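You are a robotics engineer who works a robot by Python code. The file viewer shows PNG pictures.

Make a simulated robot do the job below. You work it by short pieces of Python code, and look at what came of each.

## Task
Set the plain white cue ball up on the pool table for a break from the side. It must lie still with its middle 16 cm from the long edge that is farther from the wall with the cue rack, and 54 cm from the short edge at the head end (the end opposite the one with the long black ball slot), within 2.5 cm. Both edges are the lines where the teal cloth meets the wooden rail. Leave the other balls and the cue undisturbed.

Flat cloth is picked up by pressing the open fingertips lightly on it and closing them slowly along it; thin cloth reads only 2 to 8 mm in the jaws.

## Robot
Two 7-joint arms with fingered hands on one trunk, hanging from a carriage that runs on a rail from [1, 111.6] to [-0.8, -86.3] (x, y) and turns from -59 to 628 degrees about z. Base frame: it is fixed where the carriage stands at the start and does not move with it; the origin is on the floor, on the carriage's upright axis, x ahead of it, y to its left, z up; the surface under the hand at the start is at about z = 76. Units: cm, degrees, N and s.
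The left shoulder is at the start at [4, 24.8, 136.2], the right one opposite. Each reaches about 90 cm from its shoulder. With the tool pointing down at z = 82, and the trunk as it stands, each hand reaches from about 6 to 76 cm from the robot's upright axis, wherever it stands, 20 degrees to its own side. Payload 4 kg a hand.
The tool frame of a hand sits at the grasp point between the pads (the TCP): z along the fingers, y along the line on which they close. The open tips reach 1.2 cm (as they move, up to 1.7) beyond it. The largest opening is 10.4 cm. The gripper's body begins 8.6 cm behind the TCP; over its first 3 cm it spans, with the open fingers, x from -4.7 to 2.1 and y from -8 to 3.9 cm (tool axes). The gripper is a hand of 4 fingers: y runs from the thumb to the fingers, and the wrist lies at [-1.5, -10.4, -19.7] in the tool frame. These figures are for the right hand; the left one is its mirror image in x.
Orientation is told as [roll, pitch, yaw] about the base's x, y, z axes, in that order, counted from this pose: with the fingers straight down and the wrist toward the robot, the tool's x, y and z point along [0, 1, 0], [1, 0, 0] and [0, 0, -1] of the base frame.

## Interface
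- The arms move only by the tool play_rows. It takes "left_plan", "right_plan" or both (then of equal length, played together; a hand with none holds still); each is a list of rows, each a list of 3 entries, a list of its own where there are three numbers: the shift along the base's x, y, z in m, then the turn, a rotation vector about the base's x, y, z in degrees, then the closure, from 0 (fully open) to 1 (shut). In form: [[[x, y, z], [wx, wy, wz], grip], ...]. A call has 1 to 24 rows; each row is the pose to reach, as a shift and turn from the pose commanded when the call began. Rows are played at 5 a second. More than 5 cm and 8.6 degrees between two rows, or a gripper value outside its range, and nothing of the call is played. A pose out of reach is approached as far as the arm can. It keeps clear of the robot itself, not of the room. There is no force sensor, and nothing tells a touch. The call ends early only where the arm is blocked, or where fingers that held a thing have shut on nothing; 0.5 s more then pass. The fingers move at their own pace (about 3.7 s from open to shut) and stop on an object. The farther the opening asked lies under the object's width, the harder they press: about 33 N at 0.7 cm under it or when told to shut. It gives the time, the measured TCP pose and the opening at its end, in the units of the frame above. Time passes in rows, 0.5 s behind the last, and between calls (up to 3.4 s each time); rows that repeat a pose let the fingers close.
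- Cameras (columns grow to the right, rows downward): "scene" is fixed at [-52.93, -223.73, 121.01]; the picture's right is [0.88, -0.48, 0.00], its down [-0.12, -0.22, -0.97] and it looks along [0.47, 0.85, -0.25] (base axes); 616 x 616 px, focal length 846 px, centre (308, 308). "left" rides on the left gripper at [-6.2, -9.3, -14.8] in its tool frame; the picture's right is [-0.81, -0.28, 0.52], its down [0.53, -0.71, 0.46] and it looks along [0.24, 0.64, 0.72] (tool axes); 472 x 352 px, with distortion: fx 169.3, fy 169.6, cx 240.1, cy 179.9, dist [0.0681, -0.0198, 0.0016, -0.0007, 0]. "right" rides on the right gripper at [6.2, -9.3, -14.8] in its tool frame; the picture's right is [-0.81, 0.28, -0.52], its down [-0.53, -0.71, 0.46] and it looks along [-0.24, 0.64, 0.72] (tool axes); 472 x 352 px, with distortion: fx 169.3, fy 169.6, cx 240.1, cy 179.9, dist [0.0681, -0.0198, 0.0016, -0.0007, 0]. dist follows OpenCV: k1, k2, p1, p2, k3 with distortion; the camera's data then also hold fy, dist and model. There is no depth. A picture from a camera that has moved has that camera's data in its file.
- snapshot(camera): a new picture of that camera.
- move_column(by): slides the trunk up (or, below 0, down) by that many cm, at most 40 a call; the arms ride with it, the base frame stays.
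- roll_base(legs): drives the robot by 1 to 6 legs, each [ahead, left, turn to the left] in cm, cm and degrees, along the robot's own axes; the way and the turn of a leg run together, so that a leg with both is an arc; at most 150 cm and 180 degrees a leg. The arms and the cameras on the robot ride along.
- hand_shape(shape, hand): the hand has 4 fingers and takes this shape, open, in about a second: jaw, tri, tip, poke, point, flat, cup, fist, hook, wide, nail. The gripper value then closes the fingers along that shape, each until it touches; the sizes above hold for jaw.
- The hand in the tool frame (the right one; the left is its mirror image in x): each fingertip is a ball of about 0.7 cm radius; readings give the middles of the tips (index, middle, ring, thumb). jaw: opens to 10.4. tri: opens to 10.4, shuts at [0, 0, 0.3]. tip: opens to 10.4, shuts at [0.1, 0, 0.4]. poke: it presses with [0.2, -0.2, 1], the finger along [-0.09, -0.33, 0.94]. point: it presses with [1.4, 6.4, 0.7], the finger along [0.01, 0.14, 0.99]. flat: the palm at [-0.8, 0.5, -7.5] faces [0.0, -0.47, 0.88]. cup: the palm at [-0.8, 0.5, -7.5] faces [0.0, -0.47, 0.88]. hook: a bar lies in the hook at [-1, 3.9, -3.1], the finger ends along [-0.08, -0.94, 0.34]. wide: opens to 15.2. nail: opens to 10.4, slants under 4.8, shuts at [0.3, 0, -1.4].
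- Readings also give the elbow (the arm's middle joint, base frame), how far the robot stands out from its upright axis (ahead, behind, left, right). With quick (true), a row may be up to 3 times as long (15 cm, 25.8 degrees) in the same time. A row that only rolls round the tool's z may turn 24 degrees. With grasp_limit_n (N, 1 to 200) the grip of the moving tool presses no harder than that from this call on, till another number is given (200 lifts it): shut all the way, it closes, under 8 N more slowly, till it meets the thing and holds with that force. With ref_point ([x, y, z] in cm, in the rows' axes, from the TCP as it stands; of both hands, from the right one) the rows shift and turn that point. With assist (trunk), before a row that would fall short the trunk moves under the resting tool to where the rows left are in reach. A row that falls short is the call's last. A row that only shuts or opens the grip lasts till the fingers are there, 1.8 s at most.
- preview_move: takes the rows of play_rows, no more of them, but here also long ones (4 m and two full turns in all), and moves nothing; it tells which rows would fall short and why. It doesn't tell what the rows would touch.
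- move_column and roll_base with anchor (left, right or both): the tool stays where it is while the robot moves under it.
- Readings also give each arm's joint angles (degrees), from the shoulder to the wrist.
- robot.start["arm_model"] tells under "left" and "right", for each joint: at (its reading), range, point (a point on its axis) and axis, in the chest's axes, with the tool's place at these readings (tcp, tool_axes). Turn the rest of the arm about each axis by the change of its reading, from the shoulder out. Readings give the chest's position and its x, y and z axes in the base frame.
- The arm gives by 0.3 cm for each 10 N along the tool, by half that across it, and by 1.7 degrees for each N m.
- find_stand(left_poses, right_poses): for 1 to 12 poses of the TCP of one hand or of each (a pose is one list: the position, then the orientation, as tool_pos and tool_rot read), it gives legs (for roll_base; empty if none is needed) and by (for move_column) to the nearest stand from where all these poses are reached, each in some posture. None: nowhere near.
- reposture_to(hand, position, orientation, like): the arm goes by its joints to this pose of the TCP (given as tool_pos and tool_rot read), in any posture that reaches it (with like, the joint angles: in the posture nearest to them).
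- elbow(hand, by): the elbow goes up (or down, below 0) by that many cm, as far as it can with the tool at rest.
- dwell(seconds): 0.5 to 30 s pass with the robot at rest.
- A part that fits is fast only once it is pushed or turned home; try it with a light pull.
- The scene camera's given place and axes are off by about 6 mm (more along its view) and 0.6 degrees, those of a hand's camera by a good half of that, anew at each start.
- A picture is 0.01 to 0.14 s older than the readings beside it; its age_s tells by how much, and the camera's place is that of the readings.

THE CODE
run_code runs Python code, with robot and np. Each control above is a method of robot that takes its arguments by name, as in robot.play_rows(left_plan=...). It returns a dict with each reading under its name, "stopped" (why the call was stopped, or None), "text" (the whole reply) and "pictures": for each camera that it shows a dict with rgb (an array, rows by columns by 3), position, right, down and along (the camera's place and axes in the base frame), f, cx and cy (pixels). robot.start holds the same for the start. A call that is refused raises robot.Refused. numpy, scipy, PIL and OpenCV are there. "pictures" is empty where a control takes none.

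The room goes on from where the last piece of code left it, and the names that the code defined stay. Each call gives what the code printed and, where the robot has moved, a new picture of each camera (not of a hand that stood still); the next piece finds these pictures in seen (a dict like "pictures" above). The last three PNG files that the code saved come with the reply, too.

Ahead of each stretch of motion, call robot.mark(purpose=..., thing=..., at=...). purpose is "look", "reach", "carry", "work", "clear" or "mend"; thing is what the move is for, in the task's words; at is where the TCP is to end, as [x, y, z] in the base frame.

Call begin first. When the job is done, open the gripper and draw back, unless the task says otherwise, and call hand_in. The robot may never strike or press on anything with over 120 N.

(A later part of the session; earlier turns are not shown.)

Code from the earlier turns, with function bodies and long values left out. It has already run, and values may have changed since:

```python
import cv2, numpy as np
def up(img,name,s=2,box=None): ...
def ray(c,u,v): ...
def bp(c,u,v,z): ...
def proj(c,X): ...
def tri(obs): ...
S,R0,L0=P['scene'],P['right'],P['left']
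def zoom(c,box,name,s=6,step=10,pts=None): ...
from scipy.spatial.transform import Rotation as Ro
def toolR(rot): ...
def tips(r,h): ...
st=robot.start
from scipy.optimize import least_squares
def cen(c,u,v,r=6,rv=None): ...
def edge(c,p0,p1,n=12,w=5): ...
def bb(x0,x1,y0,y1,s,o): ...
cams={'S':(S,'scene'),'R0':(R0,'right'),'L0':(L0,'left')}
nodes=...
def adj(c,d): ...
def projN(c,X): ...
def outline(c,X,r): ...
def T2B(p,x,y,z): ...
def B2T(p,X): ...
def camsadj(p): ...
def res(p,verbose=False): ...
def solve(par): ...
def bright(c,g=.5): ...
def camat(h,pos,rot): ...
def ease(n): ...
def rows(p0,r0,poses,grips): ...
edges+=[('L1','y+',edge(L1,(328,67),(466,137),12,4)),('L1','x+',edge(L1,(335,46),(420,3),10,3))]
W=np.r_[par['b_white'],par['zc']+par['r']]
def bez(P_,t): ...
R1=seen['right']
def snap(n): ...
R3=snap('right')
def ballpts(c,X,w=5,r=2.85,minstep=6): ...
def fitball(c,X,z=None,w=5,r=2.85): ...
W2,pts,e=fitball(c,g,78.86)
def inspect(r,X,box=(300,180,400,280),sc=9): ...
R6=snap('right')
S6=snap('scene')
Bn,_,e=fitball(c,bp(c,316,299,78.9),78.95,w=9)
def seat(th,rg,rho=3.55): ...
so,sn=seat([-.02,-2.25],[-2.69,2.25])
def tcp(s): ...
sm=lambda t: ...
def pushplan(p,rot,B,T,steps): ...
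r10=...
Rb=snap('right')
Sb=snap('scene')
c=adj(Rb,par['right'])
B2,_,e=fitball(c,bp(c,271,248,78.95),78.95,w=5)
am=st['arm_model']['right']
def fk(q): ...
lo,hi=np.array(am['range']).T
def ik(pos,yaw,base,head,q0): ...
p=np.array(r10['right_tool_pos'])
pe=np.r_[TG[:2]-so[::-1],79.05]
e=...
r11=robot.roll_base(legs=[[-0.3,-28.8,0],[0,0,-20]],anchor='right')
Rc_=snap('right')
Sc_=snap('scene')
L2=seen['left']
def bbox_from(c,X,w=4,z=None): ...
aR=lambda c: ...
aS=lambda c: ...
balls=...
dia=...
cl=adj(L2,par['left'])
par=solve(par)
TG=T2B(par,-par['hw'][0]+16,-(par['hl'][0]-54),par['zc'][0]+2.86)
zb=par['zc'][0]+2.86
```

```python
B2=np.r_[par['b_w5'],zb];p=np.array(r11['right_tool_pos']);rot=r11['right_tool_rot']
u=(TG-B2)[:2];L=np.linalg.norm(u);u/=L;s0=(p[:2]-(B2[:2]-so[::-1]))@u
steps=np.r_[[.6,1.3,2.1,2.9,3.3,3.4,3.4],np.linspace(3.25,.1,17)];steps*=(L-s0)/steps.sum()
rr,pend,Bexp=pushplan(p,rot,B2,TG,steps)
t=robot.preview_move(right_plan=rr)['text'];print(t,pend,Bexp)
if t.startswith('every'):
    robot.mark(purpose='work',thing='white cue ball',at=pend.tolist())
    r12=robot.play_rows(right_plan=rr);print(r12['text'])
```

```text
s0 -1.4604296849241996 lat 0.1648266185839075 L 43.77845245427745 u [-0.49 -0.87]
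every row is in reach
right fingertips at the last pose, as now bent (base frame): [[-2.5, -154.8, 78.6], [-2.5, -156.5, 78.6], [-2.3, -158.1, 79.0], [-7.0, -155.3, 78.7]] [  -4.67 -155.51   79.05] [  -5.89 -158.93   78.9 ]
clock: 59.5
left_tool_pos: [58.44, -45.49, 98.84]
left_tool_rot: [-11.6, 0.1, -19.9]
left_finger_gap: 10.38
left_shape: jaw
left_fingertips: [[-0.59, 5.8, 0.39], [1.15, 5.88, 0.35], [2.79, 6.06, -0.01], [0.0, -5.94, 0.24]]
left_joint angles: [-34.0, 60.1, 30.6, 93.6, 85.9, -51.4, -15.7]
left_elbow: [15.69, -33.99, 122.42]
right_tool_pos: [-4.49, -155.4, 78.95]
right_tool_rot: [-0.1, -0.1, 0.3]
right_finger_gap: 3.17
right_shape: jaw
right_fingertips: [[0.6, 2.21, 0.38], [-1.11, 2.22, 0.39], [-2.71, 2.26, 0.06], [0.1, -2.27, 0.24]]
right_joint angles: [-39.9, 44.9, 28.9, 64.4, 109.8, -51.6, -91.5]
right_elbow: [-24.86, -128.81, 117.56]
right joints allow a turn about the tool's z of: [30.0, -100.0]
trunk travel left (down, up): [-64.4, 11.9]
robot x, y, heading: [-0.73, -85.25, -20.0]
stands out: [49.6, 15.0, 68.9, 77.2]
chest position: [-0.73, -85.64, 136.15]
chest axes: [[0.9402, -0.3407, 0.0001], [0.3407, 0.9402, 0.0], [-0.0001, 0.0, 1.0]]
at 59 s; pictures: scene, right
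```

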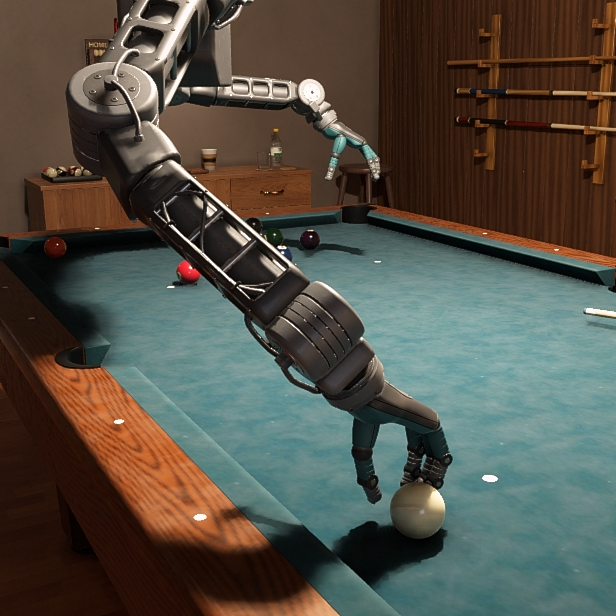

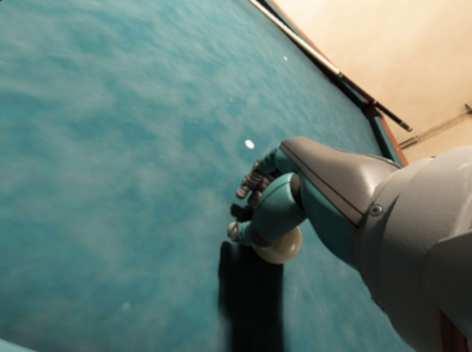

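```python
Rd=snap('right');Sd=snap('scene')
def report(B):
    t=B2T(par,B);print(B,'long edge %.2f  head edge %.2f  off %.2f'%(t[0]+par['hw'][0],t[1]+par['hl'][0],np.linalg.norm((B-TG)[:2])))
s=aS(Sd);Bs,_,e=fitball(s,bp(s,417.5,511,zb),zb,w=5);report(Bs);print(e)
c=aR(Rd);Br,_,e=fitball(c,Bs,zb,w=5);report(Br);print(e)
hl,hw,zr=par['hl'][0],par['hw'][0],par['zr'][0]
ep=[proj(c,T2B(par,x,-hl,zr)) for x in np.arange(-10,56,4)]+[proj(c,T2B(par,hw,y,zr)) for y in np.arange(-110,0,6)]+[proj(c,T2B(par,par['a'][0],j*par['s'][0],zr)) for j in(-1,-2,-3)]+[proj(c,T2B(par,par['s'][0],-par['b'][0],zr))]
zoom(bright(Rd,.7),(220,0,440,290),'a.png',5,20,pts=list(outline(c,Br,2.85)[::3])+ep)
zoom(Sd,(340,440,480,570),'b.png',7,10,pts=list(outline(s,Bs,2.85)[::3])+[proj(s,TG)])
```

```text
[  -5.09 -160.37   78.9 ] long edge 16.81  head edge 52.57  off 1.65
0.1670958490583504
[  -5.03 -160.59   78.9 ] long edge 16.88  head edge 52.35  off 1.87
0.11144982889893129
at 59 s; pictures: a.png, b.png
```

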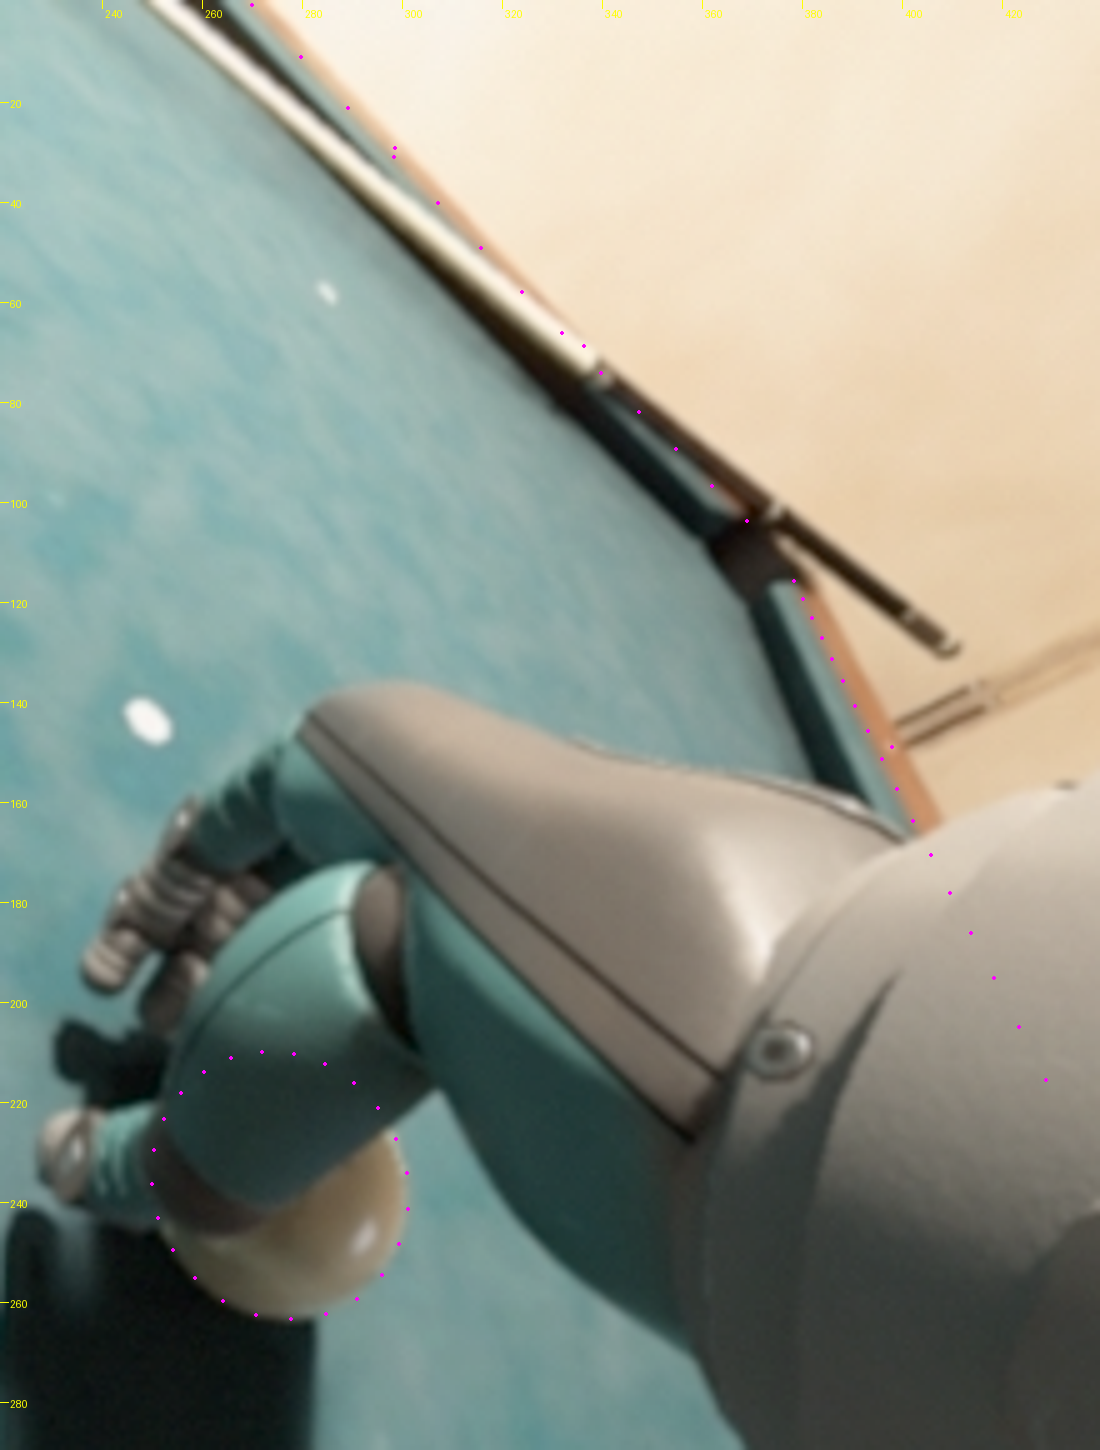

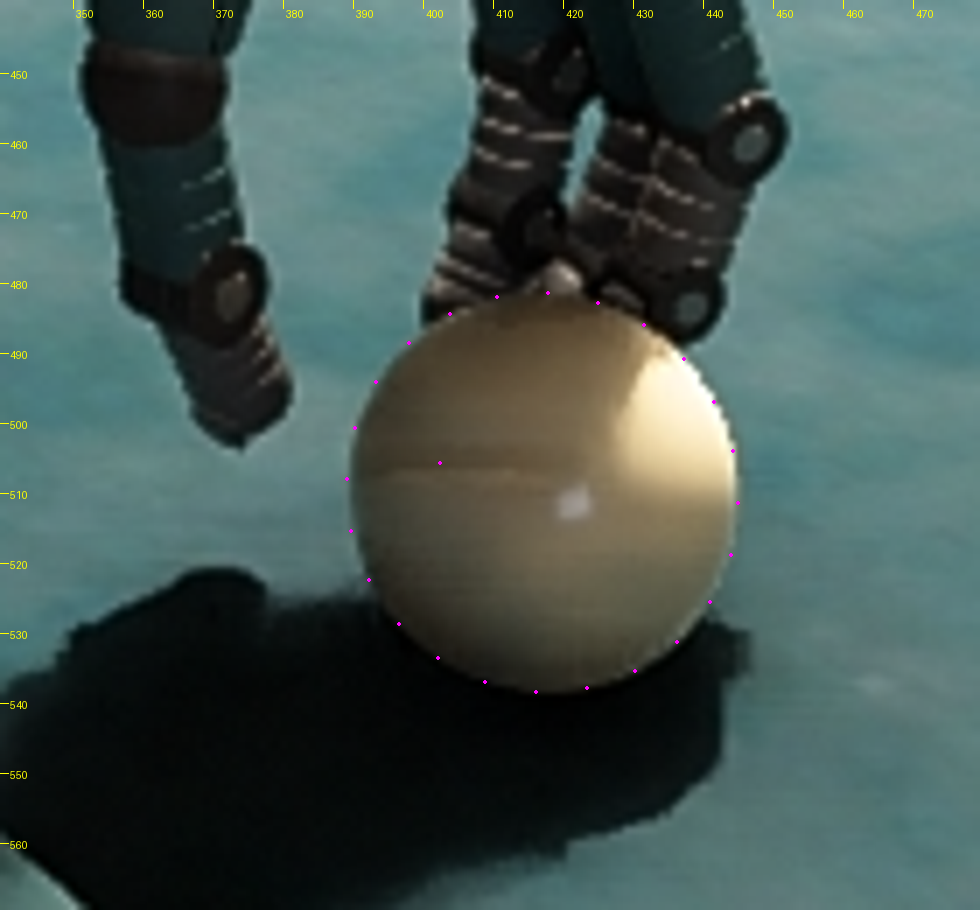

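```python
cams['Rd']=(Rd,'right');par['e_Rd']=np.zeros(6);par['b_w6']=Bs[:2].copy()
balls+=[('Rd','w6',bbox_from(aR(Rd),Br)),('S','w6',bbox_from(aS(Sd),Bs,4,zb))]
eh=edge(Rd,(380,120),(401,162),8,3);print(len(eh));edges.append(('Rd','y-',eh))
nodes+=[('S','sp',cen(S,490,478,12,7)),('Rd','sp',cen(Rd,249,143.7,7))];par['n_sp']=np.array([10,-154.2])
par=solve(par)
TG=T2B(par,-par['hw'][0]+16,-(par['hl'][0]-54),zb);report(np.r_[par['b_w6'],zb])
print('cushion widths',par['hw']-2*par['s'],par['hl']-4*par['s'])
c=camsadj(par)['Rd'];print('head edge seen at',np.array([B2T(par,bp(c,*q,par['zr'][0]))[1] for q in eh]))
```

```text
[  -5.08 -160.47   79.03] 0.13002351543397814
[  -5.1  -160.37   78.9 ] 0.16981194556111673
8
scene [ 0.3  -0.41 -0.29 -0.58  0.01  0.37] +- [0.24 0.17 0.35 0.03 0.06 0.03]
right [-0.1   0.25 -0.43 -0.02  0.02  0.07] +- [0.17 0.19 0.18 0.12 0.11 0.1 ]
left [ 0.07  0.15  0.7   0.   -0.08 -0.02] +- [0.2  0.16 0.23 0.1  0.15 0.11]
T [ 39.19 -97.59  -0.53] +- [0.18 0.21 0.06]
zc [76.02] +- [0.16]
zr [80.04] +- [0.15]
s [27.91] +- [0.04]
a [64.5] +- [0.1]
b [120.21] +- [0.17]
hw [60.5] +- [0.1]
hl [115.94] +- [0.17]
r [2.84] +- [0.01]
b_white [ 64.73 -39.52] +- [0.19 0.2 ]
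b_purple [ 60.54 -20.  ] +- [0.2  0.21]
b_green [ 53.27 -11.56] +- [0.19 0.21]
b_maroon [ 36.39 -21.12] +- [0.18 0.2 ]
b_black [56.58  8.97] +- [0.22 0.25]
b_nine [ 40.94 -31.47] +- [0.18 0.2 ]
b_blue [ 42.73 -36.96] +- [0.19 0.22]
b_yellow [ 23.72 -56.94] +- [0.18 0.23]
b_red [ 16.06 -41.71] +- [0.24 0.45]
b_orange [-3.85  5.18] +- [0.23 0.61]
n_A [ 48.51 -27.2 ] +- [0.18 0.2 ]
n_B [ 31.41 -27.11] +- [0.18 0.2 ]
n_C [ 34.24 -32.06] +- [0.18 0.2 ]
n_F [ 37.11 -27.15] +- [0.18 0.2 ]
e_L0 [ 0.02 -0.02  0.08 -0.02 -0.04 -0.02] +- [0.1  0.1  0.12 0.08 0.09 0.08]
e_L1 [ 0.02  0.03 -0.01  0.01  0.02  0.02] +- [0.11 0.1  0.11 0.08 0.09 0.09]
e_R0 [-0.01  0.   -0.04 -0.05 -0.01  0.04] +- [0.09 0.09 0.1  0.08 0.08 0.08]
e_R1 [ 0.02  0.01  0.02  0.01  0.   -0.02] +- [0.09 0.09 0.1  0.09 0.09 0.09]
e_R3 [-0.03  0.03  0.05 -0.01 -0.   -0.  ] +- [0.12 0.12 0.11 0.1  0.1  0.1 ]
e_R6 [ 0.01 -0.03 -0.06  0.01 -0.02 -0.03] +- [0.09 0.1  0.1  0.08 0.09 0.09]
e_Rc [ 0.05  0.04  0.   -0.01  0.01 -0.  ] +- [0.09 0.1  0.1  0.1  0.1  0.1 ]
e_L2 [-0.02  0.02 -0.03  0.01  0.01  0.  ] +- [0.11 0.11 0.11 0.08 0.09 0.09]
b_w2 [ 64.13 -34.02] +- [0.23 0.23]
b_w3 [ 59.67 -44.42] +- [0.19 0.23]
b_w5 [  15.74 -120.9 ] +- [0.2  0.22]
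e_Rd [-0.07  0.    0.    0.04  0.03  0.01] +- [0.1  0.1  0.1  0.1  0.09 0.1 ]
b_w6 [  -5.02 -160.49] +- [0.2  0.23]
n_sp [  10.12 -154.28] +- [0.21 0.22]
cost 39.22577298436415 390
[  -5.02 -160.49   78.9 ] long edge 16.87  head edge 52.64  off 1.62
cushion widths [4.68] [4.31]
head edge seen at [-115.37 -115.58 -115.61 -115.67 -115.69 -115.56 -115.58 -115.88]
at 59 s; pictures: none, as the robot has not moved
```

```python
p=np.array(r12['right_tool_pos']);pend=p+[9,15,20]
es=ease(12)
rr=rows(p,[0,0,0],[(bez([p,p+[3,7,9],pend],e),(0,0,0)) for e in es],[.71,.71,.62,.54,.46,.38,.3,.22,.15,.08,.03,0])
t=robot.preview_move(right_plan=rr)['text'];print(t)
if t.startswith('every'):
    robot.mark(purpose='clear',thing='white cue ball',at=pend.tolist())
    r13=robot.play_rows(right_plan=rr);print(r13['text'])
```

```text
every row is in reach
right fingertips at the last pose, as now bent (base frame): [[6.5, -139.8, 98.6], [6.5, -141.5, 98.6], [6.7, -143.1, 99.0], [2.0, -140.3, 98.7]]
clock: 62.3
left_tool_pos: [58.44, -45.49, 98.84]
left_tool_rot: [-11.6, 0.1, -19.9]
left_finger_gap: 10.38
left_shape: jaw
left_fingertips: [[-0.59, 5.8, 0.39], [1.15, 5.88, 0.35], [2.79, 6.06, -0.01], [0.0, -5.94, 0.24]]
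left_joint angles: [-34.0, 60.1, 30.6, 93.6, 85.9, -51.4, -15.8]
left_elbow: [15.69, -33.99, 122.42]
right_tool_pos: [4.48, -140.29, 99.01]
right_tool_rot: [-0.1, 0.0, 0.2]
right_finger_gap: 10.24
right_shape: jaw
right_fingertips: [[0.56, 5.79, 0.27], [-1.13, 5.95, 0.4], [-2.72, 6.07, 0.0], [0.03, -5.99, 0.28]]
right_joint angles: [-50.8, 21.8, 53.0, 126.5, 75.5, -69.9, -45.2]
right_elbow: [-30.34, -116.42, 116.14]
right joints allow a turn about the tool's z of: [150.0, -180.0]
trunk travel left (down, up): [-64.4, 11.9]
robot x, y, heading: [-0.73, -85.25, -20.0]
stands out: [49.6, 25.1, 68.9, 60.4]
chest position: [-0.74, -85.64, 136.16]
chest axes: [[0.9402, -0.3407, 0.0], [0.3407, 0.9402, 0.0], [0.0, 0.0, 1.0]]
at 62 s; pictures: scene, right
```

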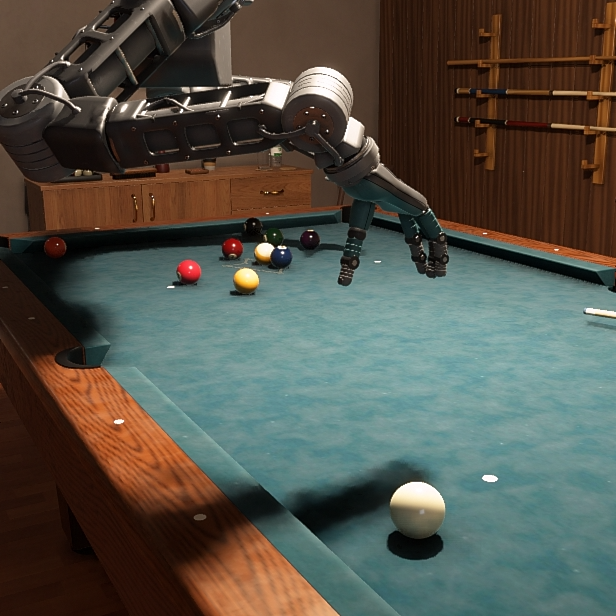

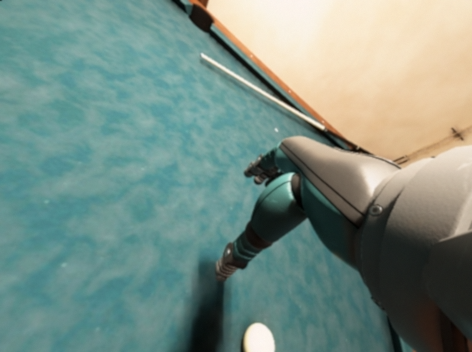

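```python
Se=snap('scene');s=aS(Se);zb=par['zc'][0]+2.85
for im in(Sd,Se): report(fitball(aS(im),Bs,zb,w=4)[0])
pts=np.concatenate([outline(s,np.r_[par[k],zb],2.85)[::4] for k in par if k.startswith('b_') and not k.startswith('b_w')])
zoom(Se,(30,200,340,310),'a.png',5,20,pts=pts)
up(np.vstack([S['rgb'][295:335,566:616],Se['rgb'][295:335,566:616]]),'b.png',8)
```

```text
[  -5.05 -160.5    78.87] long edge 16.85  head edge 52.62  off 1.62
[  -5.04 -160.49   78.87] long edge 16.85  head edge 52.63  off 1.62
at 62 s; pictures: a.png, b.png
```

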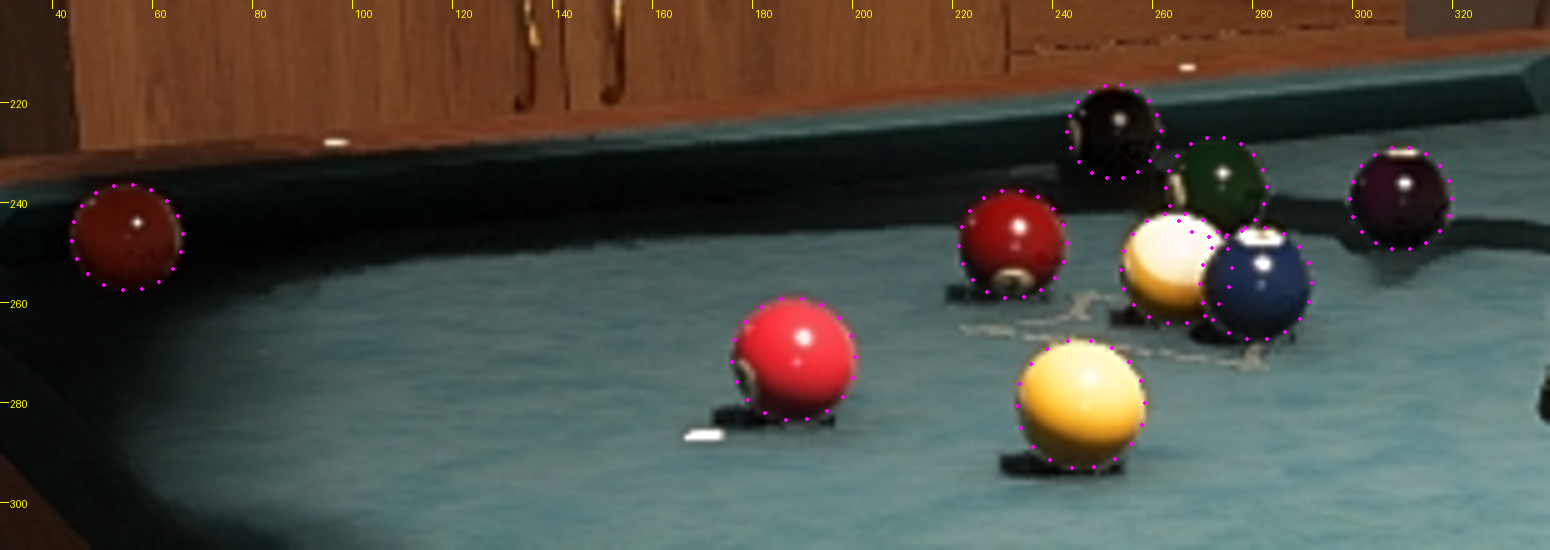

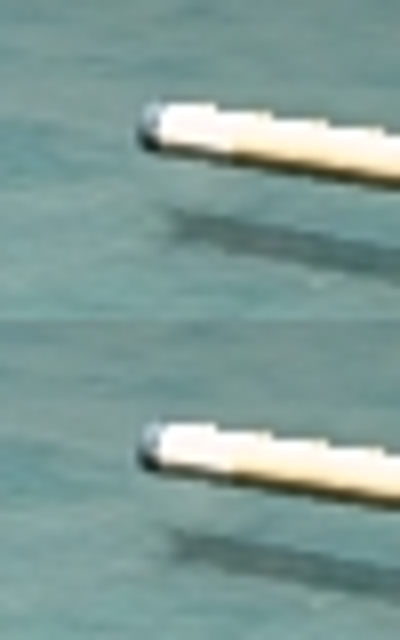

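Request:
hand_in()

```text
Handed in.
```

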